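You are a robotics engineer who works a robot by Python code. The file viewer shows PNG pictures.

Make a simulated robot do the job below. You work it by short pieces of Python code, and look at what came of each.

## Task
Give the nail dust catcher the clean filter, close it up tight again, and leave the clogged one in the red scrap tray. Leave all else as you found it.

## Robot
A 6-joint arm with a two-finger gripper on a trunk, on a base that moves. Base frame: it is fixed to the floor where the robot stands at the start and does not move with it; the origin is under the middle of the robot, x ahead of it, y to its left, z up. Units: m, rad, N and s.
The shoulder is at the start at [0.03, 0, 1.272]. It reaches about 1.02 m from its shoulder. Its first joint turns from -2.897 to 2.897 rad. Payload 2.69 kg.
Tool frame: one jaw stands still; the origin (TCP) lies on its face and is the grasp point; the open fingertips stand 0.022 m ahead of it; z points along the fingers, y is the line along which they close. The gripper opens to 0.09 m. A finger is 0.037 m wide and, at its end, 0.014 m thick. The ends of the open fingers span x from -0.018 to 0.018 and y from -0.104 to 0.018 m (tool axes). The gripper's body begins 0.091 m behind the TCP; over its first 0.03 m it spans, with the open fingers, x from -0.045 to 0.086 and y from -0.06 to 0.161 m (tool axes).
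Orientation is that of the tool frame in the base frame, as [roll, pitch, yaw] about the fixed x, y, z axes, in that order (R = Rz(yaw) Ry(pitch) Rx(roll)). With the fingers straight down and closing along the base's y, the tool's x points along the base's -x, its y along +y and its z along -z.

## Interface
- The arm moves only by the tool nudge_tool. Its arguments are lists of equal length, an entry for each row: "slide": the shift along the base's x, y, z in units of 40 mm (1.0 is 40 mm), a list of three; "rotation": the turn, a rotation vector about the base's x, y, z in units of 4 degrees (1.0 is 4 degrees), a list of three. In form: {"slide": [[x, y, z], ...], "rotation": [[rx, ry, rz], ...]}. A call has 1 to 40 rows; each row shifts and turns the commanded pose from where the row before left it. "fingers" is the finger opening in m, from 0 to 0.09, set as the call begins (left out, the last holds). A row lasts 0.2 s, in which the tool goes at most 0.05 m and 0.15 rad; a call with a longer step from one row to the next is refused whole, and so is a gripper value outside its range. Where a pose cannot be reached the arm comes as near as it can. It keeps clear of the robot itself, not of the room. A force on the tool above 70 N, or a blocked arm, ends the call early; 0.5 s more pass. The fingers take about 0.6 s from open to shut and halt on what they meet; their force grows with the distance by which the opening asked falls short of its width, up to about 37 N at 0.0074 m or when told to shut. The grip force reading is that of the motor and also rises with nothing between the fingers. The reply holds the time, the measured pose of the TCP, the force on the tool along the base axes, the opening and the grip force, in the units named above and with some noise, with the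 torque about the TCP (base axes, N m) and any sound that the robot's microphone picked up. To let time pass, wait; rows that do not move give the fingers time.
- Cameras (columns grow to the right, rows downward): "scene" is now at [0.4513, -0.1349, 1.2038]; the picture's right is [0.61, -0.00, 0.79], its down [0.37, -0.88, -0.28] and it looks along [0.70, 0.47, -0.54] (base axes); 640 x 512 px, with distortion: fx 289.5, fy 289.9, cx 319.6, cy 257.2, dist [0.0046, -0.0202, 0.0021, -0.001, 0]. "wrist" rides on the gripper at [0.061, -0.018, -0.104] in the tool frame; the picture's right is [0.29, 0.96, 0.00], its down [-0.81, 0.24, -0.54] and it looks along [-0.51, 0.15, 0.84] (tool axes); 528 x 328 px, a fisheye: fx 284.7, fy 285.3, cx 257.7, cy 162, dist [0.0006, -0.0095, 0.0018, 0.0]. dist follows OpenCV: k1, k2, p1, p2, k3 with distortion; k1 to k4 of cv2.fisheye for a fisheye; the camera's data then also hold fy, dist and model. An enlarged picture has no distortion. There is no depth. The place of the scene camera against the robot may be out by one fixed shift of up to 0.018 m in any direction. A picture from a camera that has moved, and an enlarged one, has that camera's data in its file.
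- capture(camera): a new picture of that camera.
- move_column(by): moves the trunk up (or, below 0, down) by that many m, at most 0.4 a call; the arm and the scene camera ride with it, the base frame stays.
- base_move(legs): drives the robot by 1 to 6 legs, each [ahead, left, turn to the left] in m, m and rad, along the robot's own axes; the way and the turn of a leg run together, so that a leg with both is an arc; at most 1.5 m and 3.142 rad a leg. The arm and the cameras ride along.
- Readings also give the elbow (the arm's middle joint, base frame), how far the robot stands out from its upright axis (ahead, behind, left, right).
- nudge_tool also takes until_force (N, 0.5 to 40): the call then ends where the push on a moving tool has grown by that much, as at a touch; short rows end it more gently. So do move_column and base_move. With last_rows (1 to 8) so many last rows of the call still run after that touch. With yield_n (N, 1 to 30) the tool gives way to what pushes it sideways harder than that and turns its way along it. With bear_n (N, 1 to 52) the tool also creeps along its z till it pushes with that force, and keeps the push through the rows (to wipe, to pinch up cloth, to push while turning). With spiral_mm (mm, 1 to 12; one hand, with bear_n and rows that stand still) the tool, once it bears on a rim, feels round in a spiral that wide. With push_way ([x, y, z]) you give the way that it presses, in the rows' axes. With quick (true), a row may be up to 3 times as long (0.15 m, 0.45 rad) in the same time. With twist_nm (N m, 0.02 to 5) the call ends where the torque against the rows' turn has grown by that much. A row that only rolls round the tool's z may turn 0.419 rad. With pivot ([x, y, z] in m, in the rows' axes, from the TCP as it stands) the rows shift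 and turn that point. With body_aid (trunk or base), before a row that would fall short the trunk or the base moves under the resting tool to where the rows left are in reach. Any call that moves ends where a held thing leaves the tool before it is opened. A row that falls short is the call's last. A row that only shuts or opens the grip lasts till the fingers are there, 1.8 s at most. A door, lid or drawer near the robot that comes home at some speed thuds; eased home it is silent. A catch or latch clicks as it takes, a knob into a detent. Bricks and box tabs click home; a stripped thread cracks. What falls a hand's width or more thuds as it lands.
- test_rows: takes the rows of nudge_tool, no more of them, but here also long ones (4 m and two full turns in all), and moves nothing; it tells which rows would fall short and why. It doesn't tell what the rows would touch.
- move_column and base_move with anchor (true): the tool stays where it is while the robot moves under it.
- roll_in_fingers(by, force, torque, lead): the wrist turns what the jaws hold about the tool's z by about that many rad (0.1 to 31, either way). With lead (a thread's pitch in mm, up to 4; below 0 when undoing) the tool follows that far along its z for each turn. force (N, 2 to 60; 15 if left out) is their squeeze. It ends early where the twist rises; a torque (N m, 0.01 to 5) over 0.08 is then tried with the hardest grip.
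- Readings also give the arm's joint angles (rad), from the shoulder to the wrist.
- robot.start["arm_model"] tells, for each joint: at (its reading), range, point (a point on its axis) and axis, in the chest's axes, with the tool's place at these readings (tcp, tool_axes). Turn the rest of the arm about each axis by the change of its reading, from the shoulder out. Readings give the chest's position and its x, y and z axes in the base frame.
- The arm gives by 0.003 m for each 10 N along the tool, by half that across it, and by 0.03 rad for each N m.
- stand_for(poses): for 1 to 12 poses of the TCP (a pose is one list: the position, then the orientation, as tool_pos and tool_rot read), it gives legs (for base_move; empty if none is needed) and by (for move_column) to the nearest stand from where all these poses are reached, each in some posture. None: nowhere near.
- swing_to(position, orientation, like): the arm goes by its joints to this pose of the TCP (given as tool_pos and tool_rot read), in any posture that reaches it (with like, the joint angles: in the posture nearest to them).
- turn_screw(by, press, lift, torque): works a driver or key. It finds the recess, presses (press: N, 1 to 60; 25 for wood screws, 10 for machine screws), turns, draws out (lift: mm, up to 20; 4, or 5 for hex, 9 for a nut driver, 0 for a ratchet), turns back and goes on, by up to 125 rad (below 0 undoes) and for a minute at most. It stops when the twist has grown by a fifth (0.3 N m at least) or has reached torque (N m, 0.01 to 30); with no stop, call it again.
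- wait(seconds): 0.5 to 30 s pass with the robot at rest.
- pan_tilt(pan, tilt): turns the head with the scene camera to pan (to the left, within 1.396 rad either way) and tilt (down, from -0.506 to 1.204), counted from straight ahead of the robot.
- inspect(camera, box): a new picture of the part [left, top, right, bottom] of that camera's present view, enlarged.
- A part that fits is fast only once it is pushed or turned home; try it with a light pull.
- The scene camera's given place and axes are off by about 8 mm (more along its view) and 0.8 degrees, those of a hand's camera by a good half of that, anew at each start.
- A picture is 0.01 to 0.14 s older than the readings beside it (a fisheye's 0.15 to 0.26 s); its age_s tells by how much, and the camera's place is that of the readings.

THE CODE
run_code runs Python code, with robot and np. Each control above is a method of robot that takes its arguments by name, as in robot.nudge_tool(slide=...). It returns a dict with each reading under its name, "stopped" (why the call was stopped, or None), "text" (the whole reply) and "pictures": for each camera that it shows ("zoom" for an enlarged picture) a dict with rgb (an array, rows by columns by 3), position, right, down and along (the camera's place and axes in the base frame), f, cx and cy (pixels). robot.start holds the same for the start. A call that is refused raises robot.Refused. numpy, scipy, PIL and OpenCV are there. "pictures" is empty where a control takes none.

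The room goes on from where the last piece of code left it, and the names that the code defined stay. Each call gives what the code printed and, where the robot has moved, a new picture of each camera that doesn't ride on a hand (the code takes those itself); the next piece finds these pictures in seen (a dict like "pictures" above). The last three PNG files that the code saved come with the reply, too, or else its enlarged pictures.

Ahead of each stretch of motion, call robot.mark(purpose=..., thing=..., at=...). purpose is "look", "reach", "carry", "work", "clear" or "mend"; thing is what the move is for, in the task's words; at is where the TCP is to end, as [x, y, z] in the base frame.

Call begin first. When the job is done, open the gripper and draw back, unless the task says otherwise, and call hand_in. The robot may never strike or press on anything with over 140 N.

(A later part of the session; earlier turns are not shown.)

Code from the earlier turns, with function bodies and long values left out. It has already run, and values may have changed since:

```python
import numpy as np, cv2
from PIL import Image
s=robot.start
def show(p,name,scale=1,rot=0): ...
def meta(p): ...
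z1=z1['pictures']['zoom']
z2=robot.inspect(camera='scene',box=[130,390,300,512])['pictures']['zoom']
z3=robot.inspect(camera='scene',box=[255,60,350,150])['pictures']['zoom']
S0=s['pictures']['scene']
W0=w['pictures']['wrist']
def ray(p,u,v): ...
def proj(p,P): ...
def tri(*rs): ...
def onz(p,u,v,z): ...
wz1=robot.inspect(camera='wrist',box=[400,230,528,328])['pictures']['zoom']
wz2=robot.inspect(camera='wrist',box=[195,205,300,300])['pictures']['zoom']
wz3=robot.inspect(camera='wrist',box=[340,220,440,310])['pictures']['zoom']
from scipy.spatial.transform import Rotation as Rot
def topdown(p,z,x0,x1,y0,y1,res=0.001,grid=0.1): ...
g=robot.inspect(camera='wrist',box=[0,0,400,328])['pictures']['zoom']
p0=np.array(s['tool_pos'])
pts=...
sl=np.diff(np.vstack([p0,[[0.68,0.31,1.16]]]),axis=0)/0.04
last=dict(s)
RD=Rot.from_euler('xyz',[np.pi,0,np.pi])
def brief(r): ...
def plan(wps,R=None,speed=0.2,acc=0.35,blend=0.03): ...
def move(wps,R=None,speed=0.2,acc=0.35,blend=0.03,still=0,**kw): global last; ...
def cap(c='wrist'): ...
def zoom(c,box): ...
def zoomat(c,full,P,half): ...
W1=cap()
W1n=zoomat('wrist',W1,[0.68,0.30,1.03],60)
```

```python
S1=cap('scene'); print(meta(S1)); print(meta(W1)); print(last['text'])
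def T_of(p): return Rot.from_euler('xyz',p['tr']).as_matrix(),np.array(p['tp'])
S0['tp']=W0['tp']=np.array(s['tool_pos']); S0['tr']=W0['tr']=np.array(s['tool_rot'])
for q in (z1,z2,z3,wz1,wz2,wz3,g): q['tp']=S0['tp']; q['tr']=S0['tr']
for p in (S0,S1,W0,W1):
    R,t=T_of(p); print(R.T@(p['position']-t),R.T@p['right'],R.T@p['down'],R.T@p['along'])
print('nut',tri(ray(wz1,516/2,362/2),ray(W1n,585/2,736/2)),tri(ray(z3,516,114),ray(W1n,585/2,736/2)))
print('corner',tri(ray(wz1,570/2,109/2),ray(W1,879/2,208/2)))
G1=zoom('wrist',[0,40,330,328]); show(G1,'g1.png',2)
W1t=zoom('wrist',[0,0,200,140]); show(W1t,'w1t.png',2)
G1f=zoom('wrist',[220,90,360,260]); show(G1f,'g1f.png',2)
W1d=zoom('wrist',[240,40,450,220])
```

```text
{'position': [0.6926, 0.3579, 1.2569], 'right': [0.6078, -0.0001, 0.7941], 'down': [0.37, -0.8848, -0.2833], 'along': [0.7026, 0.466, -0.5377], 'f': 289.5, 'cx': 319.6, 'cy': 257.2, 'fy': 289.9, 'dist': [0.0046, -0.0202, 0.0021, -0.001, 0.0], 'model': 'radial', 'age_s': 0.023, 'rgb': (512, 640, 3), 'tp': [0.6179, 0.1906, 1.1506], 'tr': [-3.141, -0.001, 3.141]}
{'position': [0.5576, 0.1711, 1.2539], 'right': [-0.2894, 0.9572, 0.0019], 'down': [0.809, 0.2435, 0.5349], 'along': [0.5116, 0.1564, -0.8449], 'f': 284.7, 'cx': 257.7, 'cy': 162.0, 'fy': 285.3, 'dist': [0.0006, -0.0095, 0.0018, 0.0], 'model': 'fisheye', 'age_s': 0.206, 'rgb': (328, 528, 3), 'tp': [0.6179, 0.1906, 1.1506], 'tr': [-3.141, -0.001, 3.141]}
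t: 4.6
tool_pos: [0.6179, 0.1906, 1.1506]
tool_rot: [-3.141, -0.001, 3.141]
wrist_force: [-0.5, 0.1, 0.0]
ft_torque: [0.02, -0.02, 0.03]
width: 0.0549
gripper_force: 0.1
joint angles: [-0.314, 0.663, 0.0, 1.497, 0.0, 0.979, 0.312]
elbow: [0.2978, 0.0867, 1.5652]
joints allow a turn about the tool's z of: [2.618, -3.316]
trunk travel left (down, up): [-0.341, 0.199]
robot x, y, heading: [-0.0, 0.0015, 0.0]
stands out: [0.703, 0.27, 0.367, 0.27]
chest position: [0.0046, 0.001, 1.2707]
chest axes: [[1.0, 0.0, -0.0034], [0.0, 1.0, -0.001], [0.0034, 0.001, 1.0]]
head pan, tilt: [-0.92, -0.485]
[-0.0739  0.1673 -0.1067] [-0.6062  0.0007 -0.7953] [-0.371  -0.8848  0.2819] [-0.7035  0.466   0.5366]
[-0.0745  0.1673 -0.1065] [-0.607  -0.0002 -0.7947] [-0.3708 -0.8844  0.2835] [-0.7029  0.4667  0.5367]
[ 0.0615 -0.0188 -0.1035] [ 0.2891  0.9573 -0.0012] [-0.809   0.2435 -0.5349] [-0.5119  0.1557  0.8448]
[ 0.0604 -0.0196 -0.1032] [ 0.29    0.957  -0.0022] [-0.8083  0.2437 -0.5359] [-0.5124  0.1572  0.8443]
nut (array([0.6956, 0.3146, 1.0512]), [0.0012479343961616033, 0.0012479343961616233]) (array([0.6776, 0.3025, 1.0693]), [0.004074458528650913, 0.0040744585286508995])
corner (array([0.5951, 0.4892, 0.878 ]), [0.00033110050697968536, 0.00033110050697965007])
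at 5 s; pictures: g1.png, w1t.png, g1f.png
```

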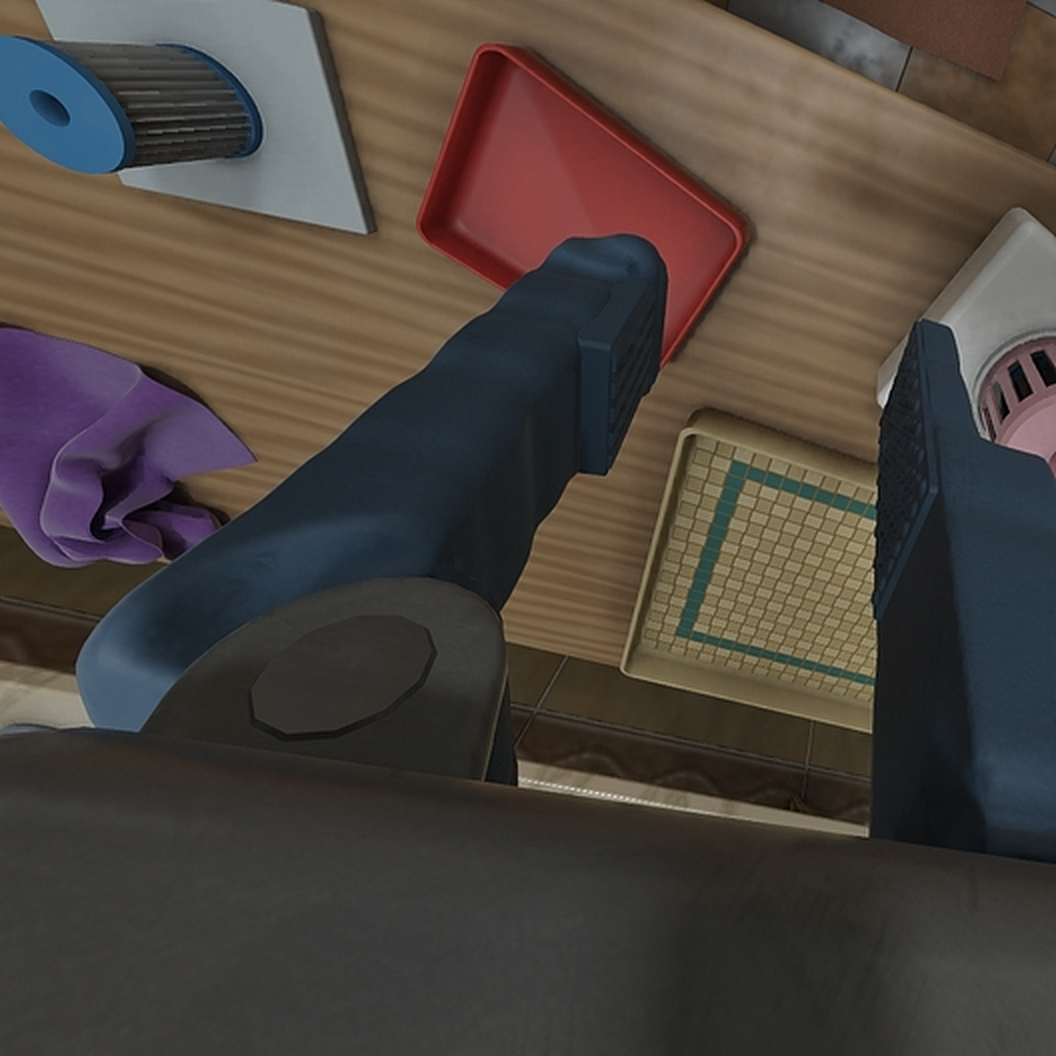

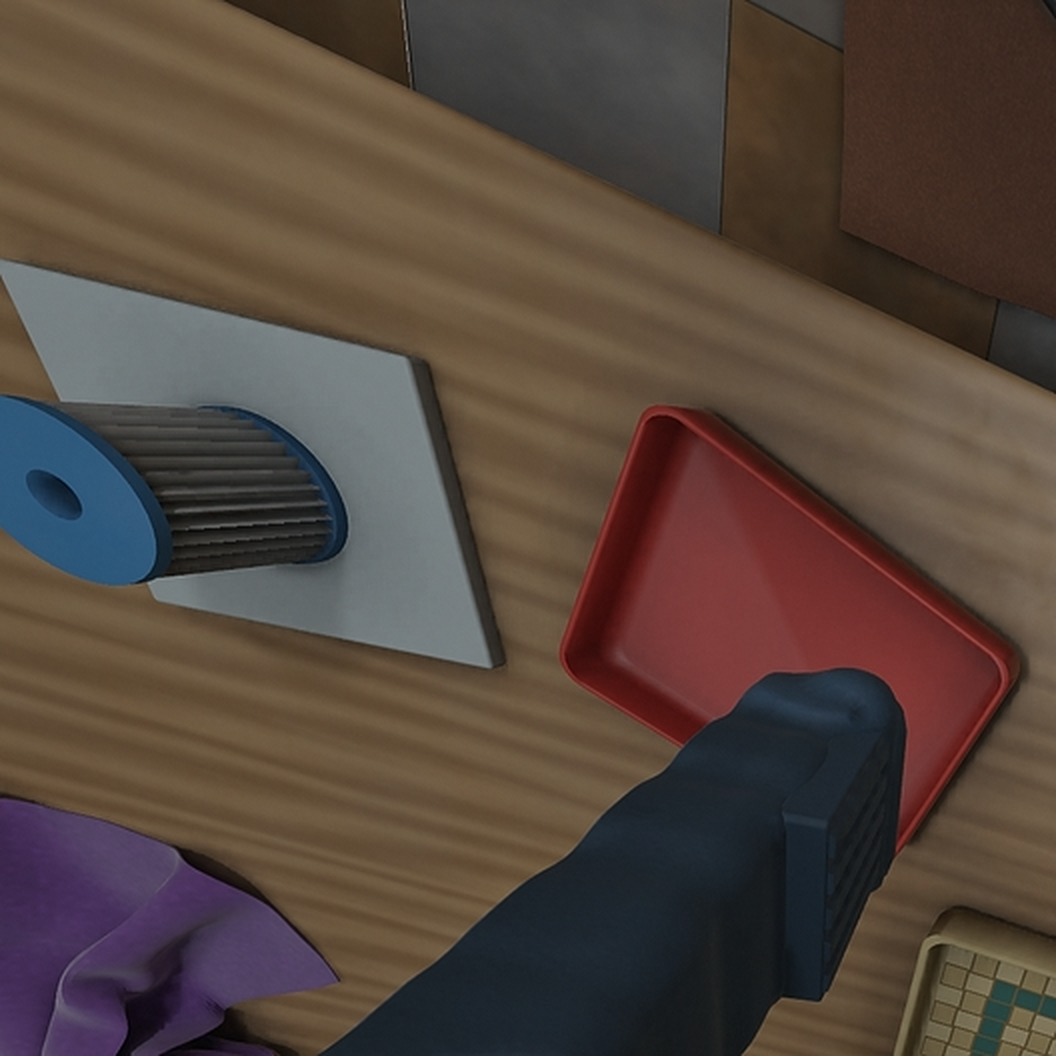

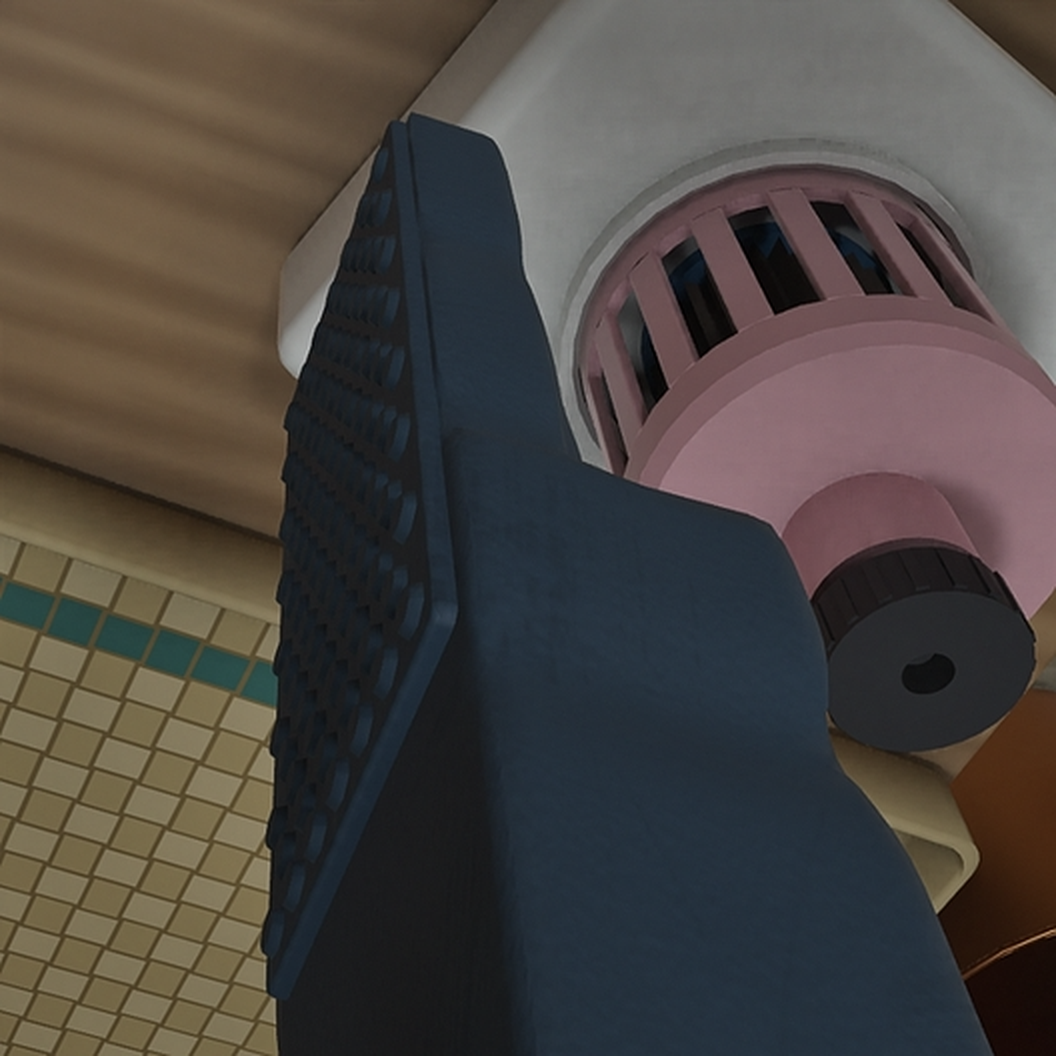

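```python
def tool_on(p,u,v,ax,val):
    R,t=T_of(p); o,d=ray(p,u,v); o=R.T@(o-t); d=R.T@d
    return o+d*(val-o[ax])/d[ax]
print('hinge',[tool_on(G1,343/2,675/2,0,x) for x in (0.018,0.022,0.026)])
print('mov pad near-top corner',tool_on(G1,607/2,474/2,0,0.0185),'near-tip corner',tool_on(G1,612/2,345/2,0,0.0185))
print('open: pad',tool_on(g,389/2,550/2,0,0.0185),tool_on(g,378/2,428/2,0,0.0185))
print('fixed pad corners',[tool_on(G1f,u/2,v/2,1,0.001) for u,v in ((391,123),(432,612),(272,995))])
print('fixed pad corners x',tool_on(G1f,391/2,123/2,0,0.0185),tool_on(G1f,432/2,612/2,0,0.0185),tool_on(G1f,272/2,995/2,0,-0.0185))
robot.mark(purpose='look',thing='nut of the nail dust catcher',at=list(last['tool_pos']))
last=robot.pan_tilt(pan=0.45,tilt=0.75); brief(last)
S2=cap('scene'); print(meta(S2))
R,t=T_of(S2); print(R.T@(S2['position']-t),R.T@S2['along'])
```

```text
hinge [array([ 0.018 , -0.0445, -0.0808]), array([ 0.022 , -0.0421, -0.0829]), array([ 0.026 , -0.0398, -0.085 ])]
mov pad near-top corner [ 0.0185 -0.0376 -0.0567] near-tip corner [ 0.0185 -0.0477 -0.0305]
open: pad [ 0.0185 -0.0499 -0.0593] [ 0.0185 -0.0668 -0.0341]
fixed pad corners [array([0.0138, 0.001 , 0.0259]), array([ 0.0125,  0.001 , -0.0377]), array([-0.0169,  0.001 , -0.0386])]
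fixed pad corners x [ 0.0185 -0.0011  0.0128] [ 0.0185 -0.0016 -0.0459] [-0.0185  0.0014 -0.0373]
t 6.5 pos [0.618, 0.1906, 1.1507] rot [-3.141, -0.001, 3.141] F [0.2, -0.5, 0.3] T [0.01, 0.0, 0.03] w 0.0549 gf 0.1 stopped None
{'position': [0.5734, 0.2182, 1.2202], 'right': [0.9, 0.0, -0.4359], 'down': [0.297, -0.7321, 0.613], 'along': [-0.3192, -0.6812, -0.6589], 'f': 289.5, 'cx': 319.6, 'cy': 257.2, 'fy': 289.9, 'dist': [0.0046, -0.0202, 0.0021, -0.001, 0.0], 'model': 'radial', 'age_s': 0.027, 'rgb': (512, 640, 3), 'tp': [0.618, 0.1906, 1.1507], 'tr': [-3.141, -0.001, 3.141]}
[ 0.0447  0.0275 -0.0695] [ 0.3181 -0.681   0.6596]
at 7 s; pictures: scene
```

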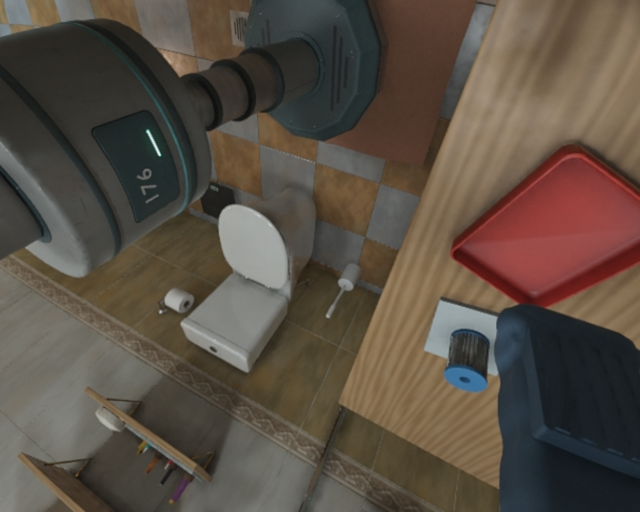

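```python
W2=cap(); show(W2,'w2.png',2)
q=zoom('wrist',[300,100,528,328]); show(q,'q.png',2)
S2f=zoom('scene',[410,285,520,400]); show(S2f,'s2f.png',2)
print(last['text'])
```

```text
t: 6.5
tool_pos: [0.618, 0.1906, 1.1507]
tool_rot: [-3.141, -0.001, 3.141]
wrist_force: [0.2, -0.5, 0.3]
ft_torque: [0.01, 0.0, 0.03]
width: 0.0549
gripper_force: 0.1
joint angles: [-0.314, 0.663, 0.0, 1.497, 0.0, 0.979, 0.312]
elbow: [0.2978, 0.0867, 1.5652]
trunk travel left (down, up): [-0.341, 0.199]
robot x, y, heading: [-0.0, 0.0015, 0.0]
stands out: [0.675, 0.27, 0.3, 0.27]
chest position: [0.0046, 0.0011, 1.2707]
chest axes: [[1.0, 0.0, -0.0034], [0.0, 1.0, -0.001], [0.0034, 0.001, 1.0]]
head pan, tilt: [0.449, 0.749]
at 7 s; pictures: w2.png, q.png, s2f.png
```

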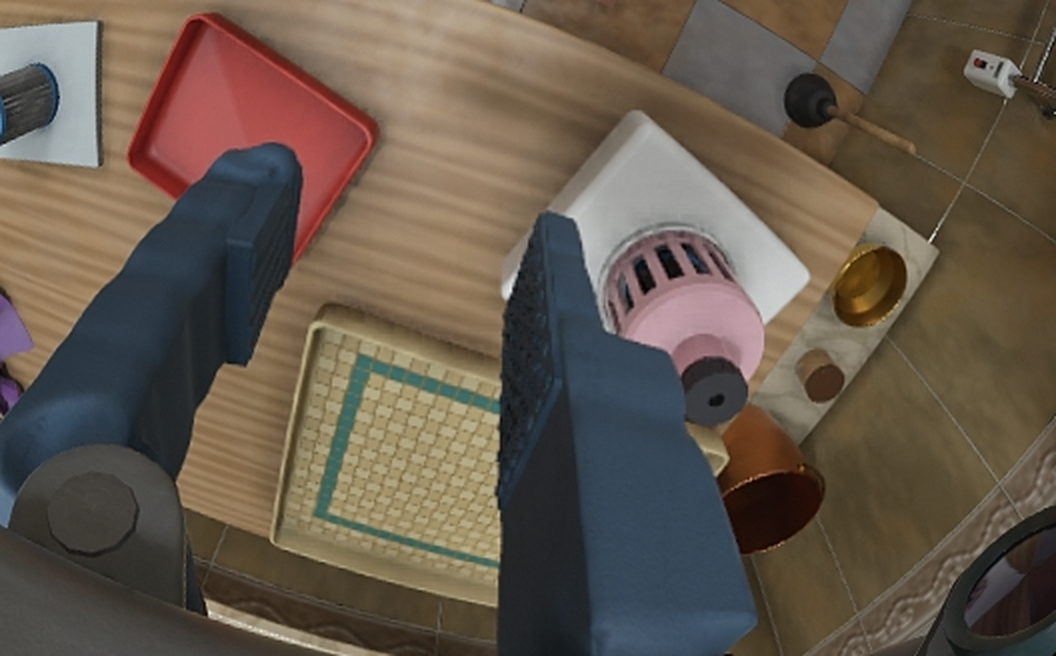

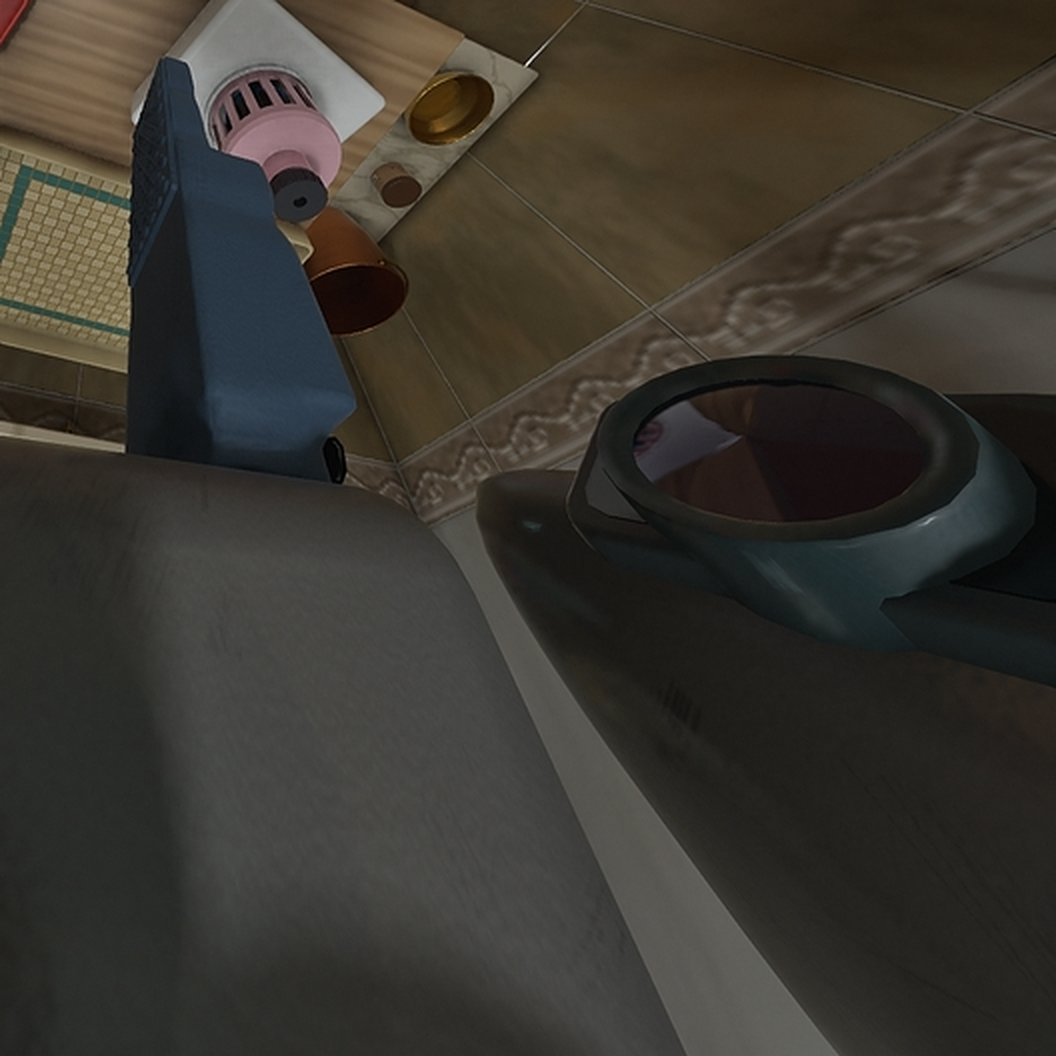

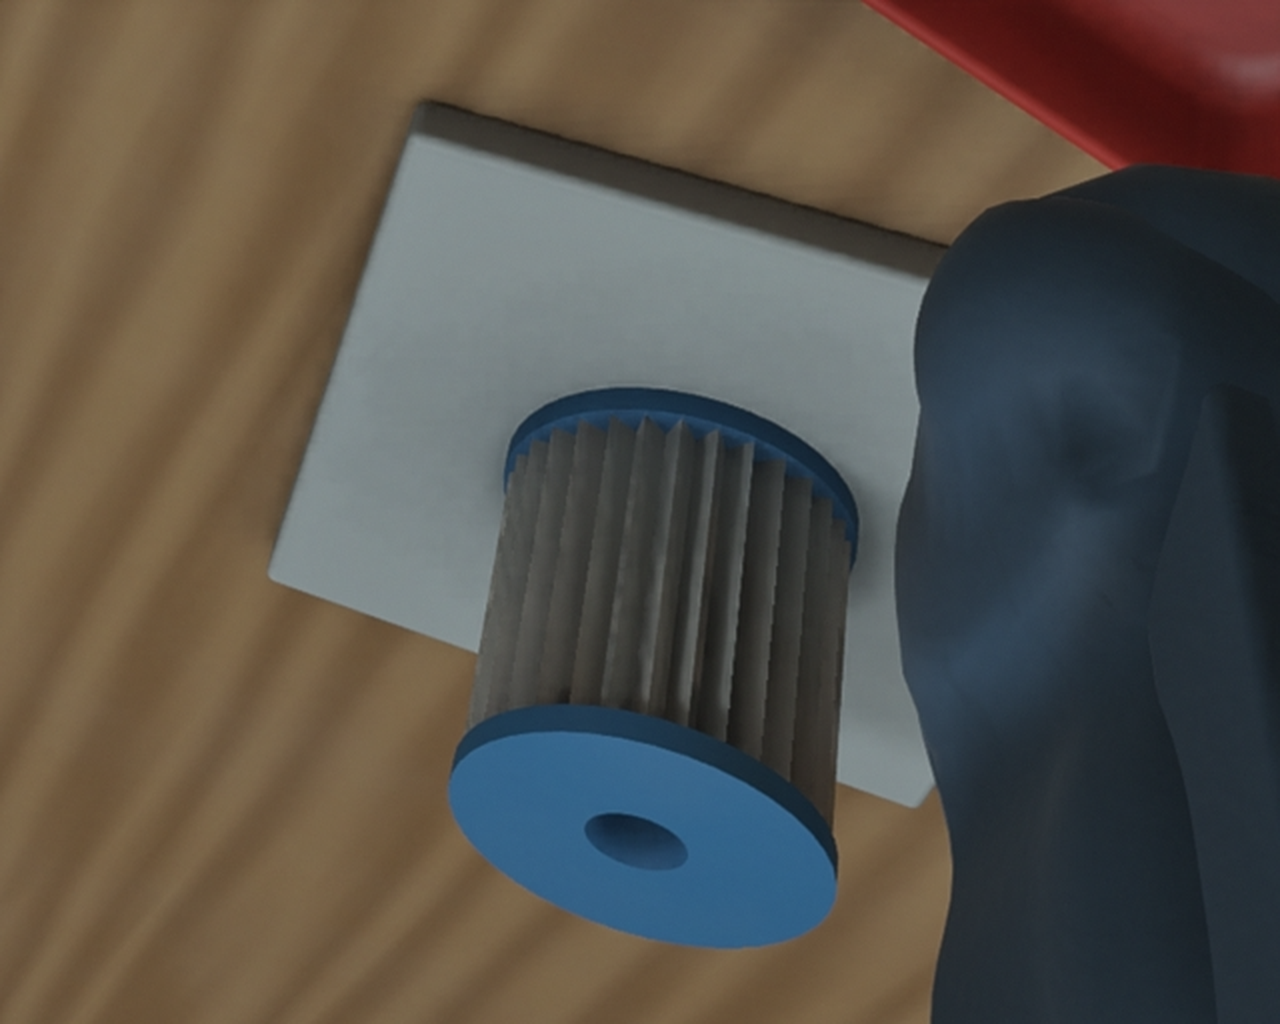

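```python
from scipy.optimize import least_squares
from scipy.ndimage import map_coordinates, gaussian_filter
def totool(p,P):
    R,t=T_of(p); return R.T@(np.array(P)-t)
S2g=zoom('scene',[480,285,640,512]); show(S2g,'s2g.png',2)
print('pad top',totool(S2,tri(ray(S2,545,428),ray(G1,607/2,474/2))[0]),'pad tip',totool(S2,tri(ray(S2,529,320),ray(G1,612/2,345/2))[0]))
print('filter top',tri(ray(S2f,636/2,841/2),ray(z2,467,419)),tri(ray(W1t,53/2,494/2),ray(z2,467,419)))
print('mat far right corner',tri(ray(W1t,157/2,600/2),ray(wz2,253/2,657/2)))
print('tray corner',tri(ray(W1t,1010/2,675/2),ray(wz3,630/2,555/2)),tri(ray(W1t,650/2,408/2),ray(wz3,245/2,302/2)))
def circ(c,r,a0=0,a1=360,n=90):
    a=np.radians(np.linspace(a0,a1,n)); return np.array(c)+r*np.stack([np.cos(a),np.sin(a),0*a],1)
def fitz(p,pts,z,sc=2):
    Q=np.array([onz(p,(u+.5)/sc-.5,(v+.5)/sc-.5,z)[:2] for u,v in pts])
    f=least_squares(lambda x:np.linalg.norm(Q-x[:2],axis=1)-x[2],[*Q.mean(0),0.02]); return np.r_[f.x[:2],z],f.x[2],np.abs(f.fun).max()
def fitaxis(p,pts,xy,z0,sc=2):
    def res(x): return [np.linalg.norm(onz(p,(u+.5)/sc-.5,(v+.5)/sc-.5,x[0])[:2]-xy)-x[1] for u,v in pts]
    f=least_squares(res,[z0,0.02]); return f.x,np.abs(f.fun).max()
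def overlay(p,curves,name,sc=2):
    im=cv2.resize(p['rgb'],None,fx=sc,fy=sc,interpolation=cv2.INTER_CUBIC)
    im=(255*(im/255.)**0.7).astype(np.uint8)
    cols=[(0,255,0),(255,255,0),(0,255,255),(255,0,255),(255,128,0),(255,0,0)]
    for i,C in enumerate(curves):
        for u,v in (proj(p,C)+.5)*sc-.5:
            if abs(u)<5000 and abs(v)<5000: cv2.circle(im,(int(round(u)),int(round(v))),1,cols[i%6],-1)
    Image.fromarray(im).save(name)
c,r,e=fitz(W1n,[(456,712),(500,660),(560,633),(620,628),(690,655),(727,715),(700,780),(640,820),(560,839),(490,825),(456,790)],1.051); print('nut top',c,r,e)
print('cage top flat',fitaxis(W1n,[(232,493),(300,400),(400,335),(540,302),(680,335),(770,410),(794,500),(770,600),(720,660)],c[:2],1.02))
print('hub foot',fitaxis(W1n,[(393,560),(440,500),(520,470),(580,482),(610,508)],c[:2],1.02))
print('ring top outer',fitaxis(W1n,[(102,330),(130,220),(230,105),(400,47),(520,60),(630,140)],c[:2],0.95))
```

```text
pad top [ 0.003  -0.046  -0.0311] pad tip [-0.004  -0.0653  0.0201]
filter top (array([ 0.6831, -0.2059,  0.9533]), [0.0023230428672229263, 0.002323042867223053]) (array([ 0.6845, -0.2063,  0.9485]), [8.122323869705979e-05, 8.122323869697106e-05])
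mat far right corner (array([ 0.7486, -0.2646,  0.8832]), [0.0016507283546599238, 0.0016507283546603564])
tray corner (array([0.6641, 0.1092, 0.9049]), [0.0009722035607172864, 0.0009722035607171093]) (array([ 0.6058, -0.0343,  0.9051]), [0.0008198231229179741, 0.0008198231229183555])
nut top [0.6946 0.315  1.051 ] 0.01683267437347096 0.0006189862665897418
cage top flat (array([1.0133, 0.0394]), np.float64(0.0004758728056368858))
hub foot (array([1.0166, 0.016 ]), np.float64(0.0005226906765633307))
ring top outer (array([0.944 , 0.0458]), np.float64(0.0006249472781286736))
at 7 s; pictures: s2g.png
```

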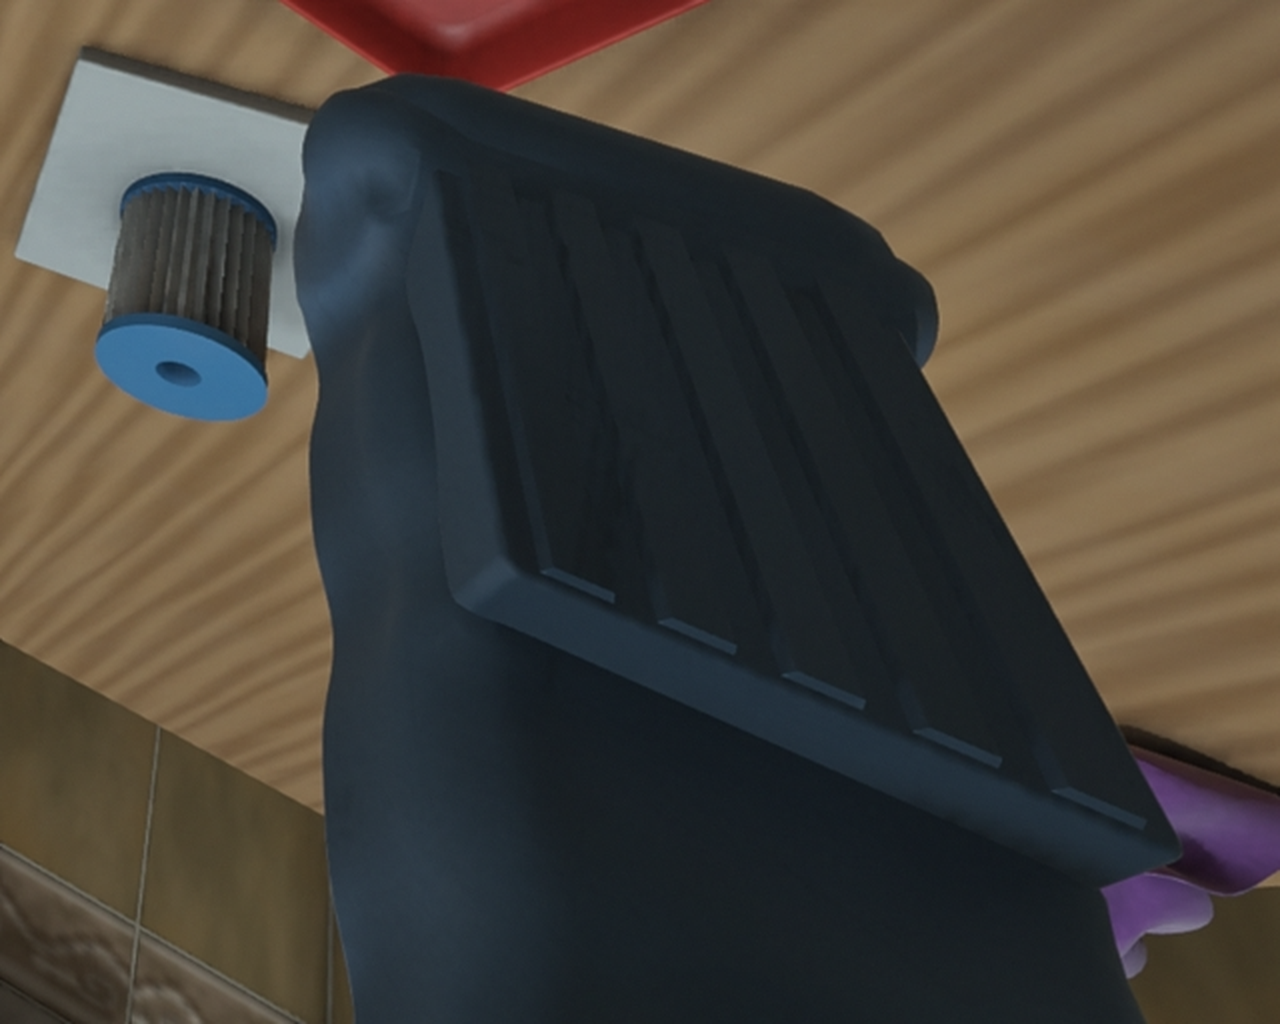

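```python
robot.mark(purpose='reach',thing='nut of the nail dust catcher',at=[0.695,0.333,1.061])
move([[0.695,0.338,1.125],[0.695,0.338,1.093]],R=RD,fingers=0.055)
W3=cap(); show(W3,'w3.png',2)
W3n=zoomat('wrist',W3,[0.695,0.315,1.045],48); show(W3n,'w3n.png',2)
W3d=zoomat('wrist',W3,[0.695,0.315,1.0],100); show(W3d,'w3d.png',2)
S3=cap('scene')
```

```text
t 8.7 pos [0.697, 0.3382, 1.0937] rot [-3.141, -0.001, 3.141] F [-0.9, 0.1, 0.0] T [0.01, -0.03, 0.05] w 0.0549 gf 0.0 stopped None
   > joints allow a turn about the tool's z of: [2.443, -3.491]
at 9 s; pictures: scene, w3.png, w3n.png, w3d.png
```

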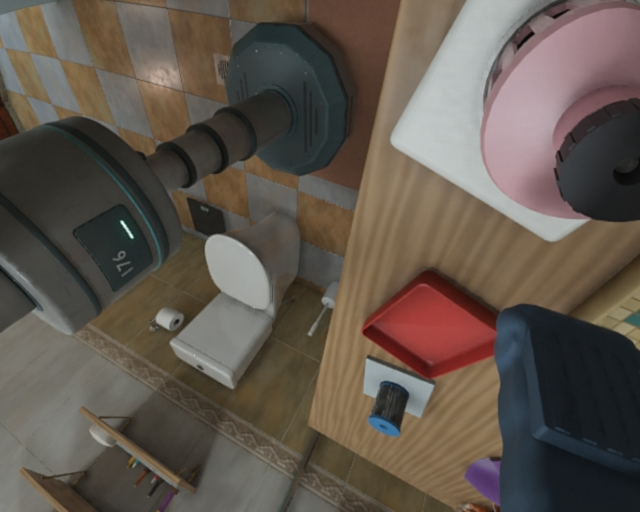

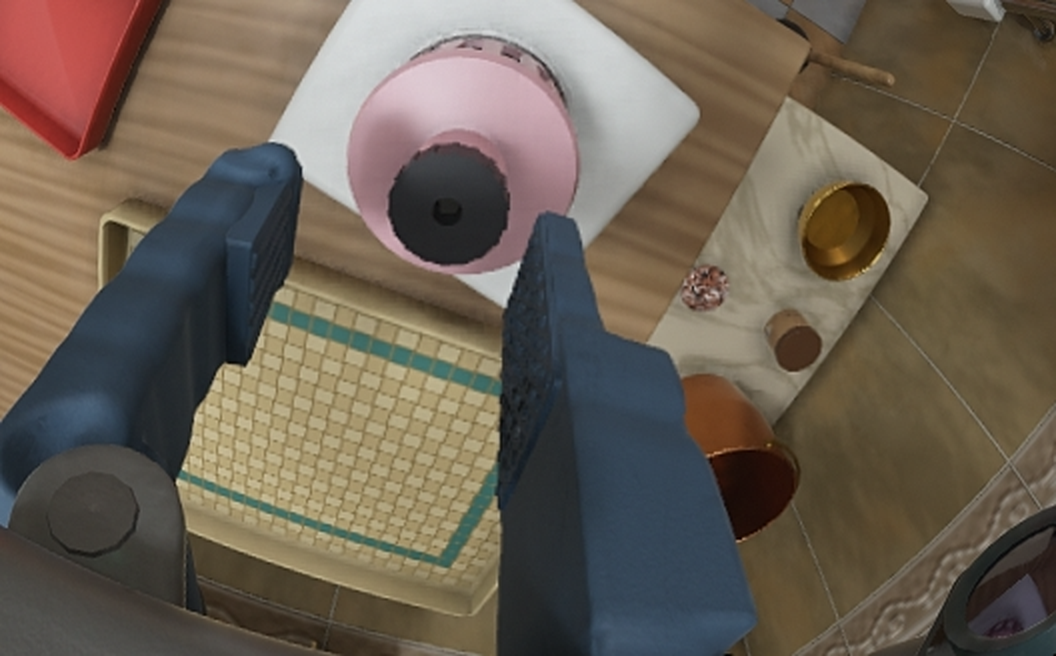

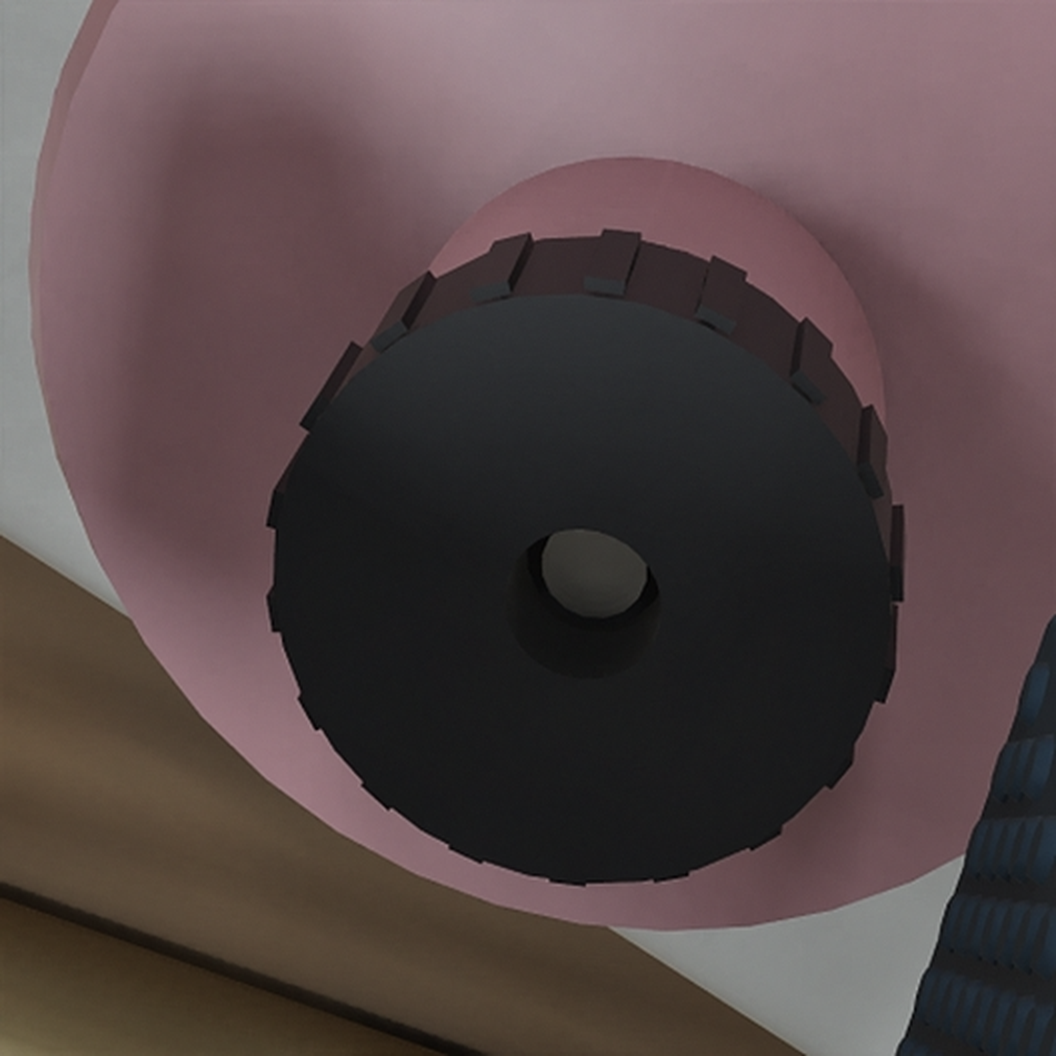

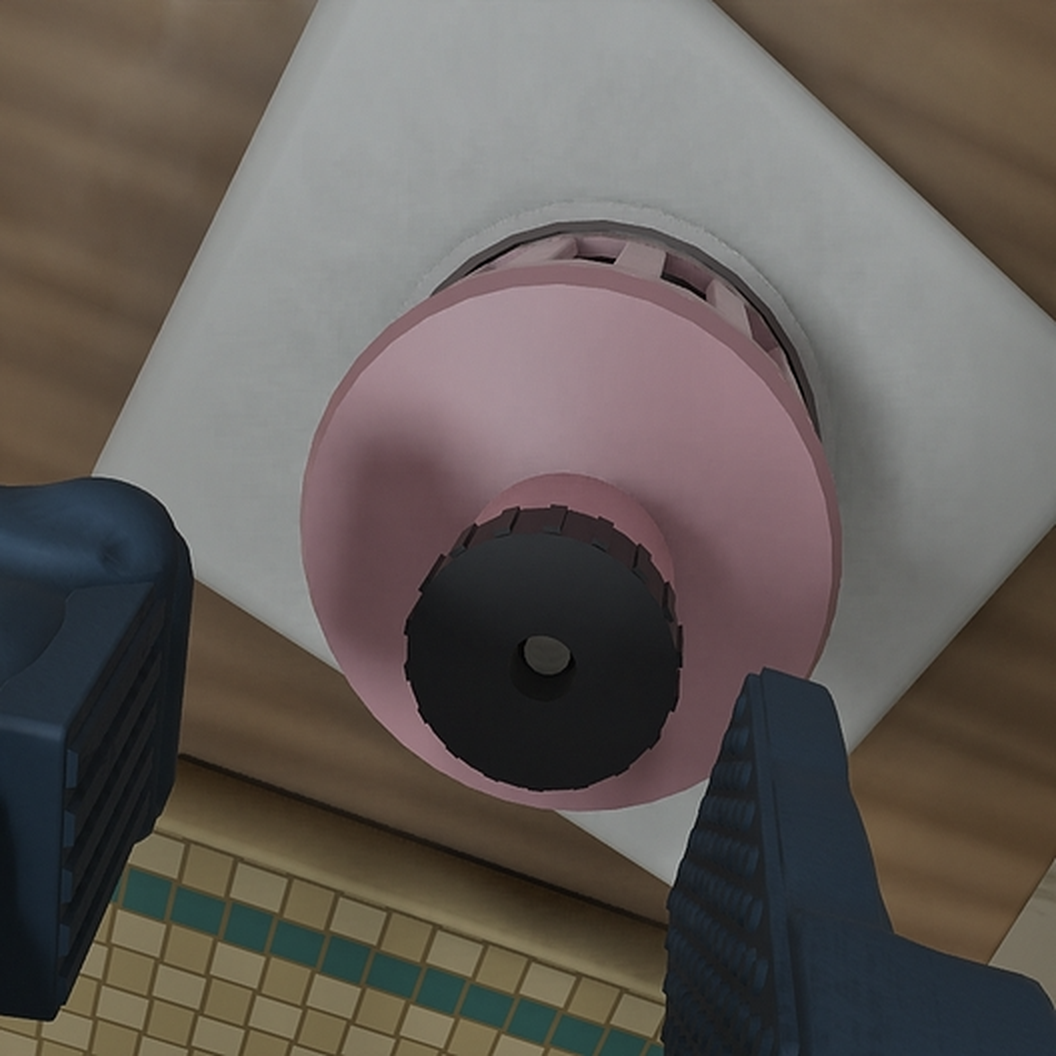

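```python
for p in (W1,W1n,G1,W2,W3,W3n,W3d): print(p['position'],p['along'],totool(p,p['position']))
print('nut',tri(ray(W3n,586/2,603/2),ray(W1n,585/2,736/2)))
n1=[(456,712),(500,660),(560,633),(620,628),(690,655),(727,715),(700,780),(640,820),(560,839),(490,825),(456,790)]
n3=[(290,470),(345,385),(440,318),(555,293),(660,308),(765,365),(845,450),(884,545),(872,725),(805,808),(720,863),(620,882),(515,872),(420,825),(340,755),(288,660),(274,560)]
def fitmulti(obs,x0,sc=2):
    def res(x):
        return np.concatenate([[np.linalg.norm(onz(p,(u+.5)/sc-.5,(v+.5)/sc-.5,x[2])[:2]-x[:2])-x[3] for u,v in pts] for p,pts in obs])
    f=least_squares(res,x0); return f.x,np.abs(f.fun).max()
x,e=fitmulti([(W1n,n1),(W3n,n3)],[0.695,0.315,1.051,0.017]); print(x,e); NUT=x
c1=[(232,493),(300,400),(400,335),(540,302),(680,335),(770,410),(794,500),(770,600),(720,660)]
c3=[(312,480),(350,380),(420,312),(540,280),(660,305),(760,380),(820,480),(832,580),(805,675),(700,783),(590,810),(480,790),(390,725),(325,635)]
print('cage',fitmulti([(W1n,c1),(W3d,c3)],[0.695,0.315,1.015,0.04]))
h1=[(393,560),(440,500),(520,470),(580,482),(610,508)]; h3=[(430,268),(480,205),(550,168),(635,156),(730,178),(815,240),(870,330),(885,400)]
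print('hub foot',fitmulti([(W1n,h1),(W3n,h3)],[0.695,0.315,1.015,0.016]))
# lower edge of knurl body
for p,pts in ((W3n,[(565,236),(675,250),(460,260),(775,300)]),(W1n,[(570,567),(520,575),(630,573)])):
    f=least_squares(lambda z:[np.linalg.norm(onz(p,u/2,v/2,z[0])[:2]-NUT[:2])-NUT[3] for u,v in pts],[1.04]); print('knurl low',f.x)
print('stud tip',[onz(W3n,594/2,566/2,z) for z in (1.046,1.044,1.042)])
print('hole r',fitz(W3n,[(510,600),(586,529),(661,605),(586,678)],NUT[2]))
print('stud r',fitz(W3n,[(542,565),(595,618),(648,570),(560,604)],NUT[2]-0.007))
```

```text
[0.5576 0.1711 1.2539] [ 0.5116  0.1564 -0.8449] [ 0.0604 -0.0196 -0.1032]
[0.5576 0.1711 1.2539] [ 0.5116  0.1564 -0.8449] [ 0.0604 -0.0196 -0.1032]
[0.5576 0.1711 1.2539] [ 0.5116  0.1564 -0.8449] [ 0.0604 -0.0196 -0.1032]
[0.5577 0.1711 1.254 ] [ 0.5115  0.1563 -0.845 ] [ 0.0604 -0.0196 -0.1032]
[0.6355 0.3188 1.1969] [ 0.511   0.1529 -0.8458] [ 0.0616 -0.0195 -0.1031]
[0.6355 0.3188 1.1969] [ 0.511   0.1529 -0.8458] [ 0.0616 -0.0195 -0.1031]
[0.6355 0.3188 1.1969] [ 0.511   0.1529 -0.8458] [ 0.0616 -0.0195 -0.1031]
nut (array([0.6957, 0.3169, 1.0485]), [0.0004308666194033591, 0.0004308666194032624])
[0.6957 0.3169 1.0486 0.0169] 0.0010536238789891524
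cage (array([0.6952, 0.317 , 1.0104, 0.0394]), np.float64(0.001029918146009945))
hub foot (array([0.6956, 0.317 , 1.0135, 0.0159]), np.float64(0.000379585917049537))
knurl low [1.0361]
knurl low [1.0365]
stud tip [array([0.694, 0.317, 1.046]), array([0.6948, 0.317 , 1.044 ]), array([0.6956, 0.317 , 1.042 ])]
hole r (array([0.6953, 0.3171, 1.0486]), np.float64(0.004181943623916373), np.float64(8.334964091131179e-05))
stud r (array([0.6958, 0.317 , 1.0416]), np.float64(0.002994621237598017), np.float64(1.7766273441158827e-05))
at 9 s; pictures: none, as the robot has not moved
```

```python
robot.mark(purpose='reach',thing='nut of the nail dust catcher',at=[0.6956,0.335,1.0585])
move([[0.6956,0.3378,1.066],[0.6956,0.335,1.0585]],R=RD,fingers=0.046,speed=0.05,still=2)
W4=cap(); W4n=zoomat('wrist',W4,[0.6956,0.317,1.045],62); 
overlay(W4n,[circ(NUT[:3],NUT[3])],'w4n.png')
S4=cap('scene'); S4z=zoom('scene',[440,130,640,430]); overlay(S4z,[],'s4z.png')
```

```text
t 10.3 pos [0.6954, 0.3362, 1.0596] rot [-3.14, -0.004, -3.14] F [0.2, -0.1, -0.9] T [0.02, 0.0, 0.0] w 0.046 gf 0.0 stopped None
   > mean force: [0.16, -0.61, 0.31]
   > joints allow a turn about the tool's z of: [2.443, -3.491]
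at 10 s; pictures: scene, w4n.png, s4z.png
```

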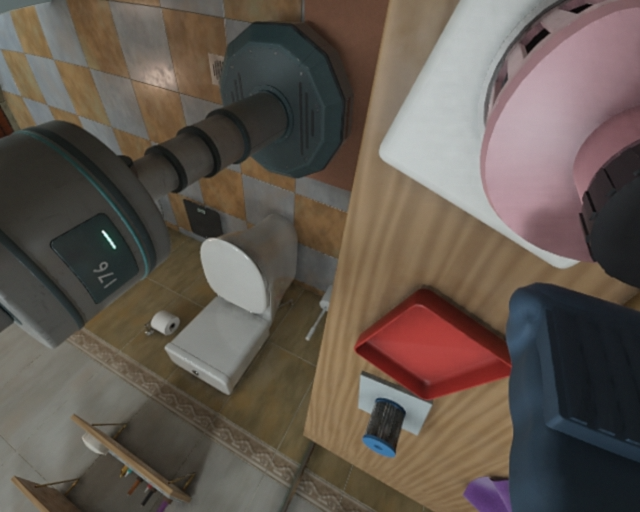

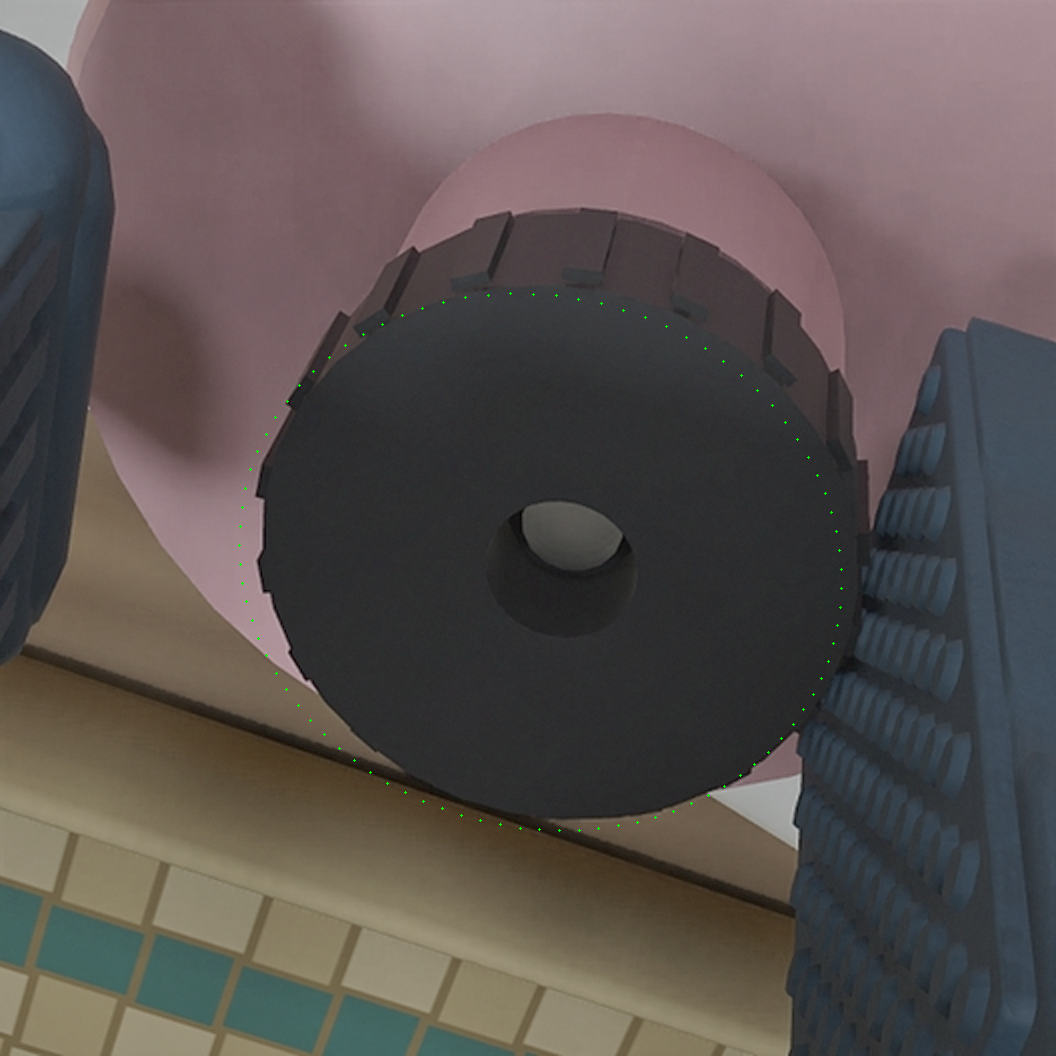

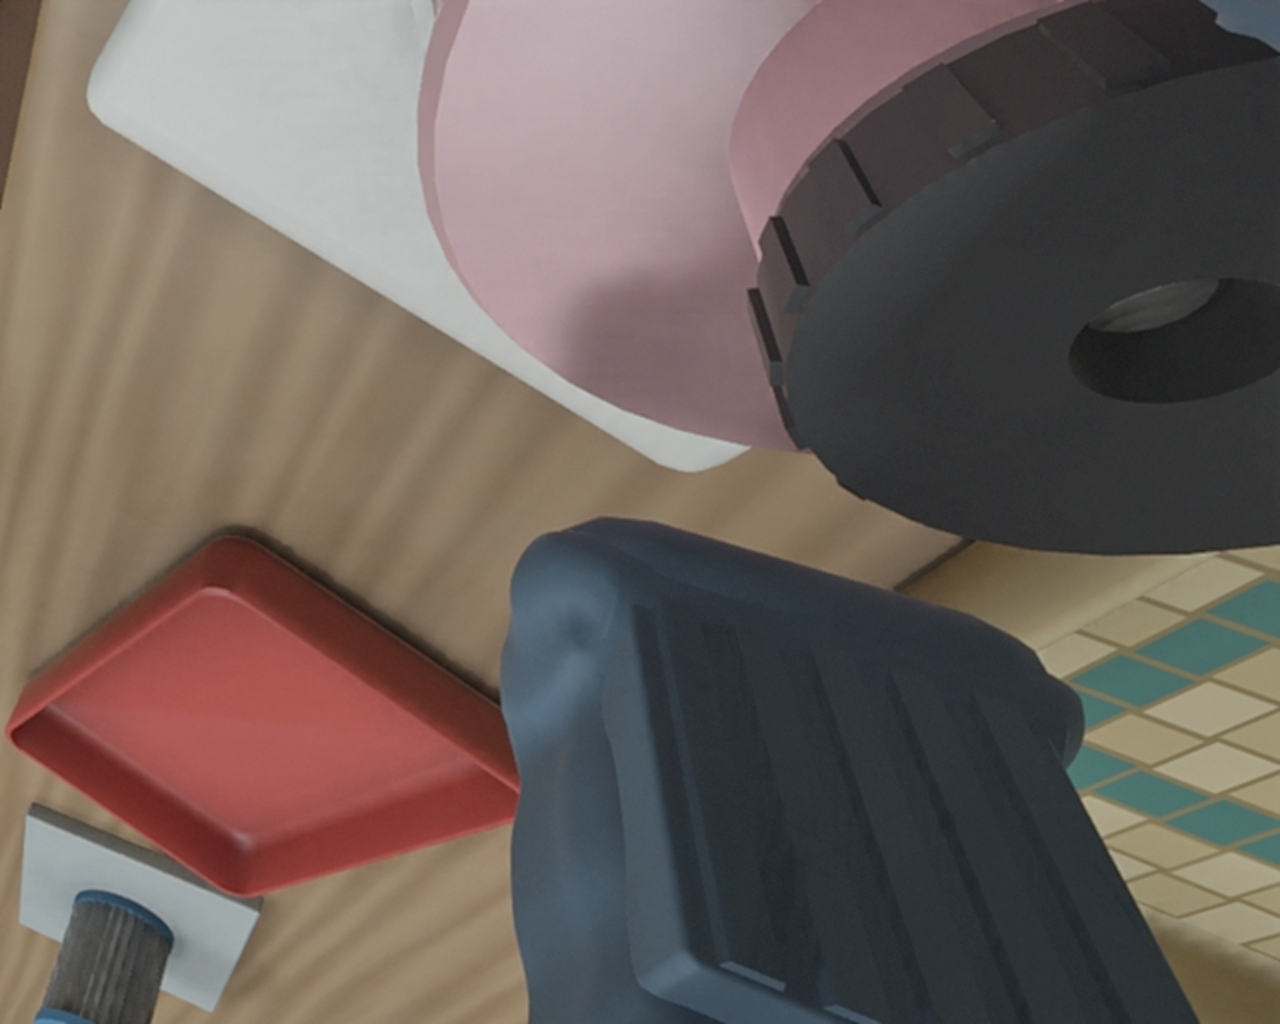

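```python
ws=[W0,W1,W2,W3,W4]
CP=np.mean([totool(p,p['position']) for p in ws],0)
CR=Rot.from_matrix([T_of(p)[0].T@np.stack([p['right'],p['down'],p['along']],1) for p in ws]).mean().as_matrix()
print(CP,CR.T)
FL=np.diag([-1.,1,-1])
def loc(p):
    # the same picture in a frame at the TCP with base-like axes (fingers straight down)
    q=dict(p); q['position']=FL@CP; M=FL@CR; q['right'],q['down'],q['along']=M[:,0],M[:,1],M[:,2]; return q
def fitr(p,pts,r,z0,sc=2):
    c0,_,_=fitz(p,pts,z0,sc)
    f=least_squares(lambda x:[np.linalg.norm(onz(p,(u+.5)/sc-.5,(v+.5)/sc-.5,x[2])[:2]-x[:2])-r for u,v in pts],c0); return f.x,np.abs(f.fun).max()
n4=[(265,530),(280,445),(340,360),(420,308),(530,284),(640,297),(740,346),(810,420),(852,505),(861,590),(835,680),(775,755),(690,803),(590,818),(490,807),(400,768),(325,700),(278,620)]
print('nut rel TCP',fitr(loc(W4n),n4,0.0169,-0.01), 'base',fitr(W4n,n4,0.0169,1.05))
print('nut rel TCP W3',fitr(loc(W3n),n3,0.0169,-0.04),W3n['tp'])
print(fitmulti([(W1n,n1),(W3n,n3),(W4n,n4)],[0.695,0.315,1.051,0.017]))
S4t=zoom('scene',[560,90,640,190]); overlay(S4t,[],'s4t.png')
```

```text
[ 0.0611 -0.0194 -0.1031] [[ 0.2886  0.9574 -0.0009]
 [-0.8087  0.2433 -0.5356]
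 [-0.5126  0.1553  0.8445]]
nut rel TCP (array([ 0.    , -0.0177, -0.0113]), np.float64(0.00013525051367968208)) base (array([0.6952, 0.318 , 1.0476]), np.float64(0.0001314672215091857))
nut rel TCP W3 (array([-0.0006, -0.0208, -0.046 ]), np.float64(0.0002574243000101374)) [0.697  0.3382 1.0937]
(array([0.6956, 0.3174, 1.0479, 0.0169]), np.float64(0.001523872228293411))
at 10 s; pictures: s4t.png
```

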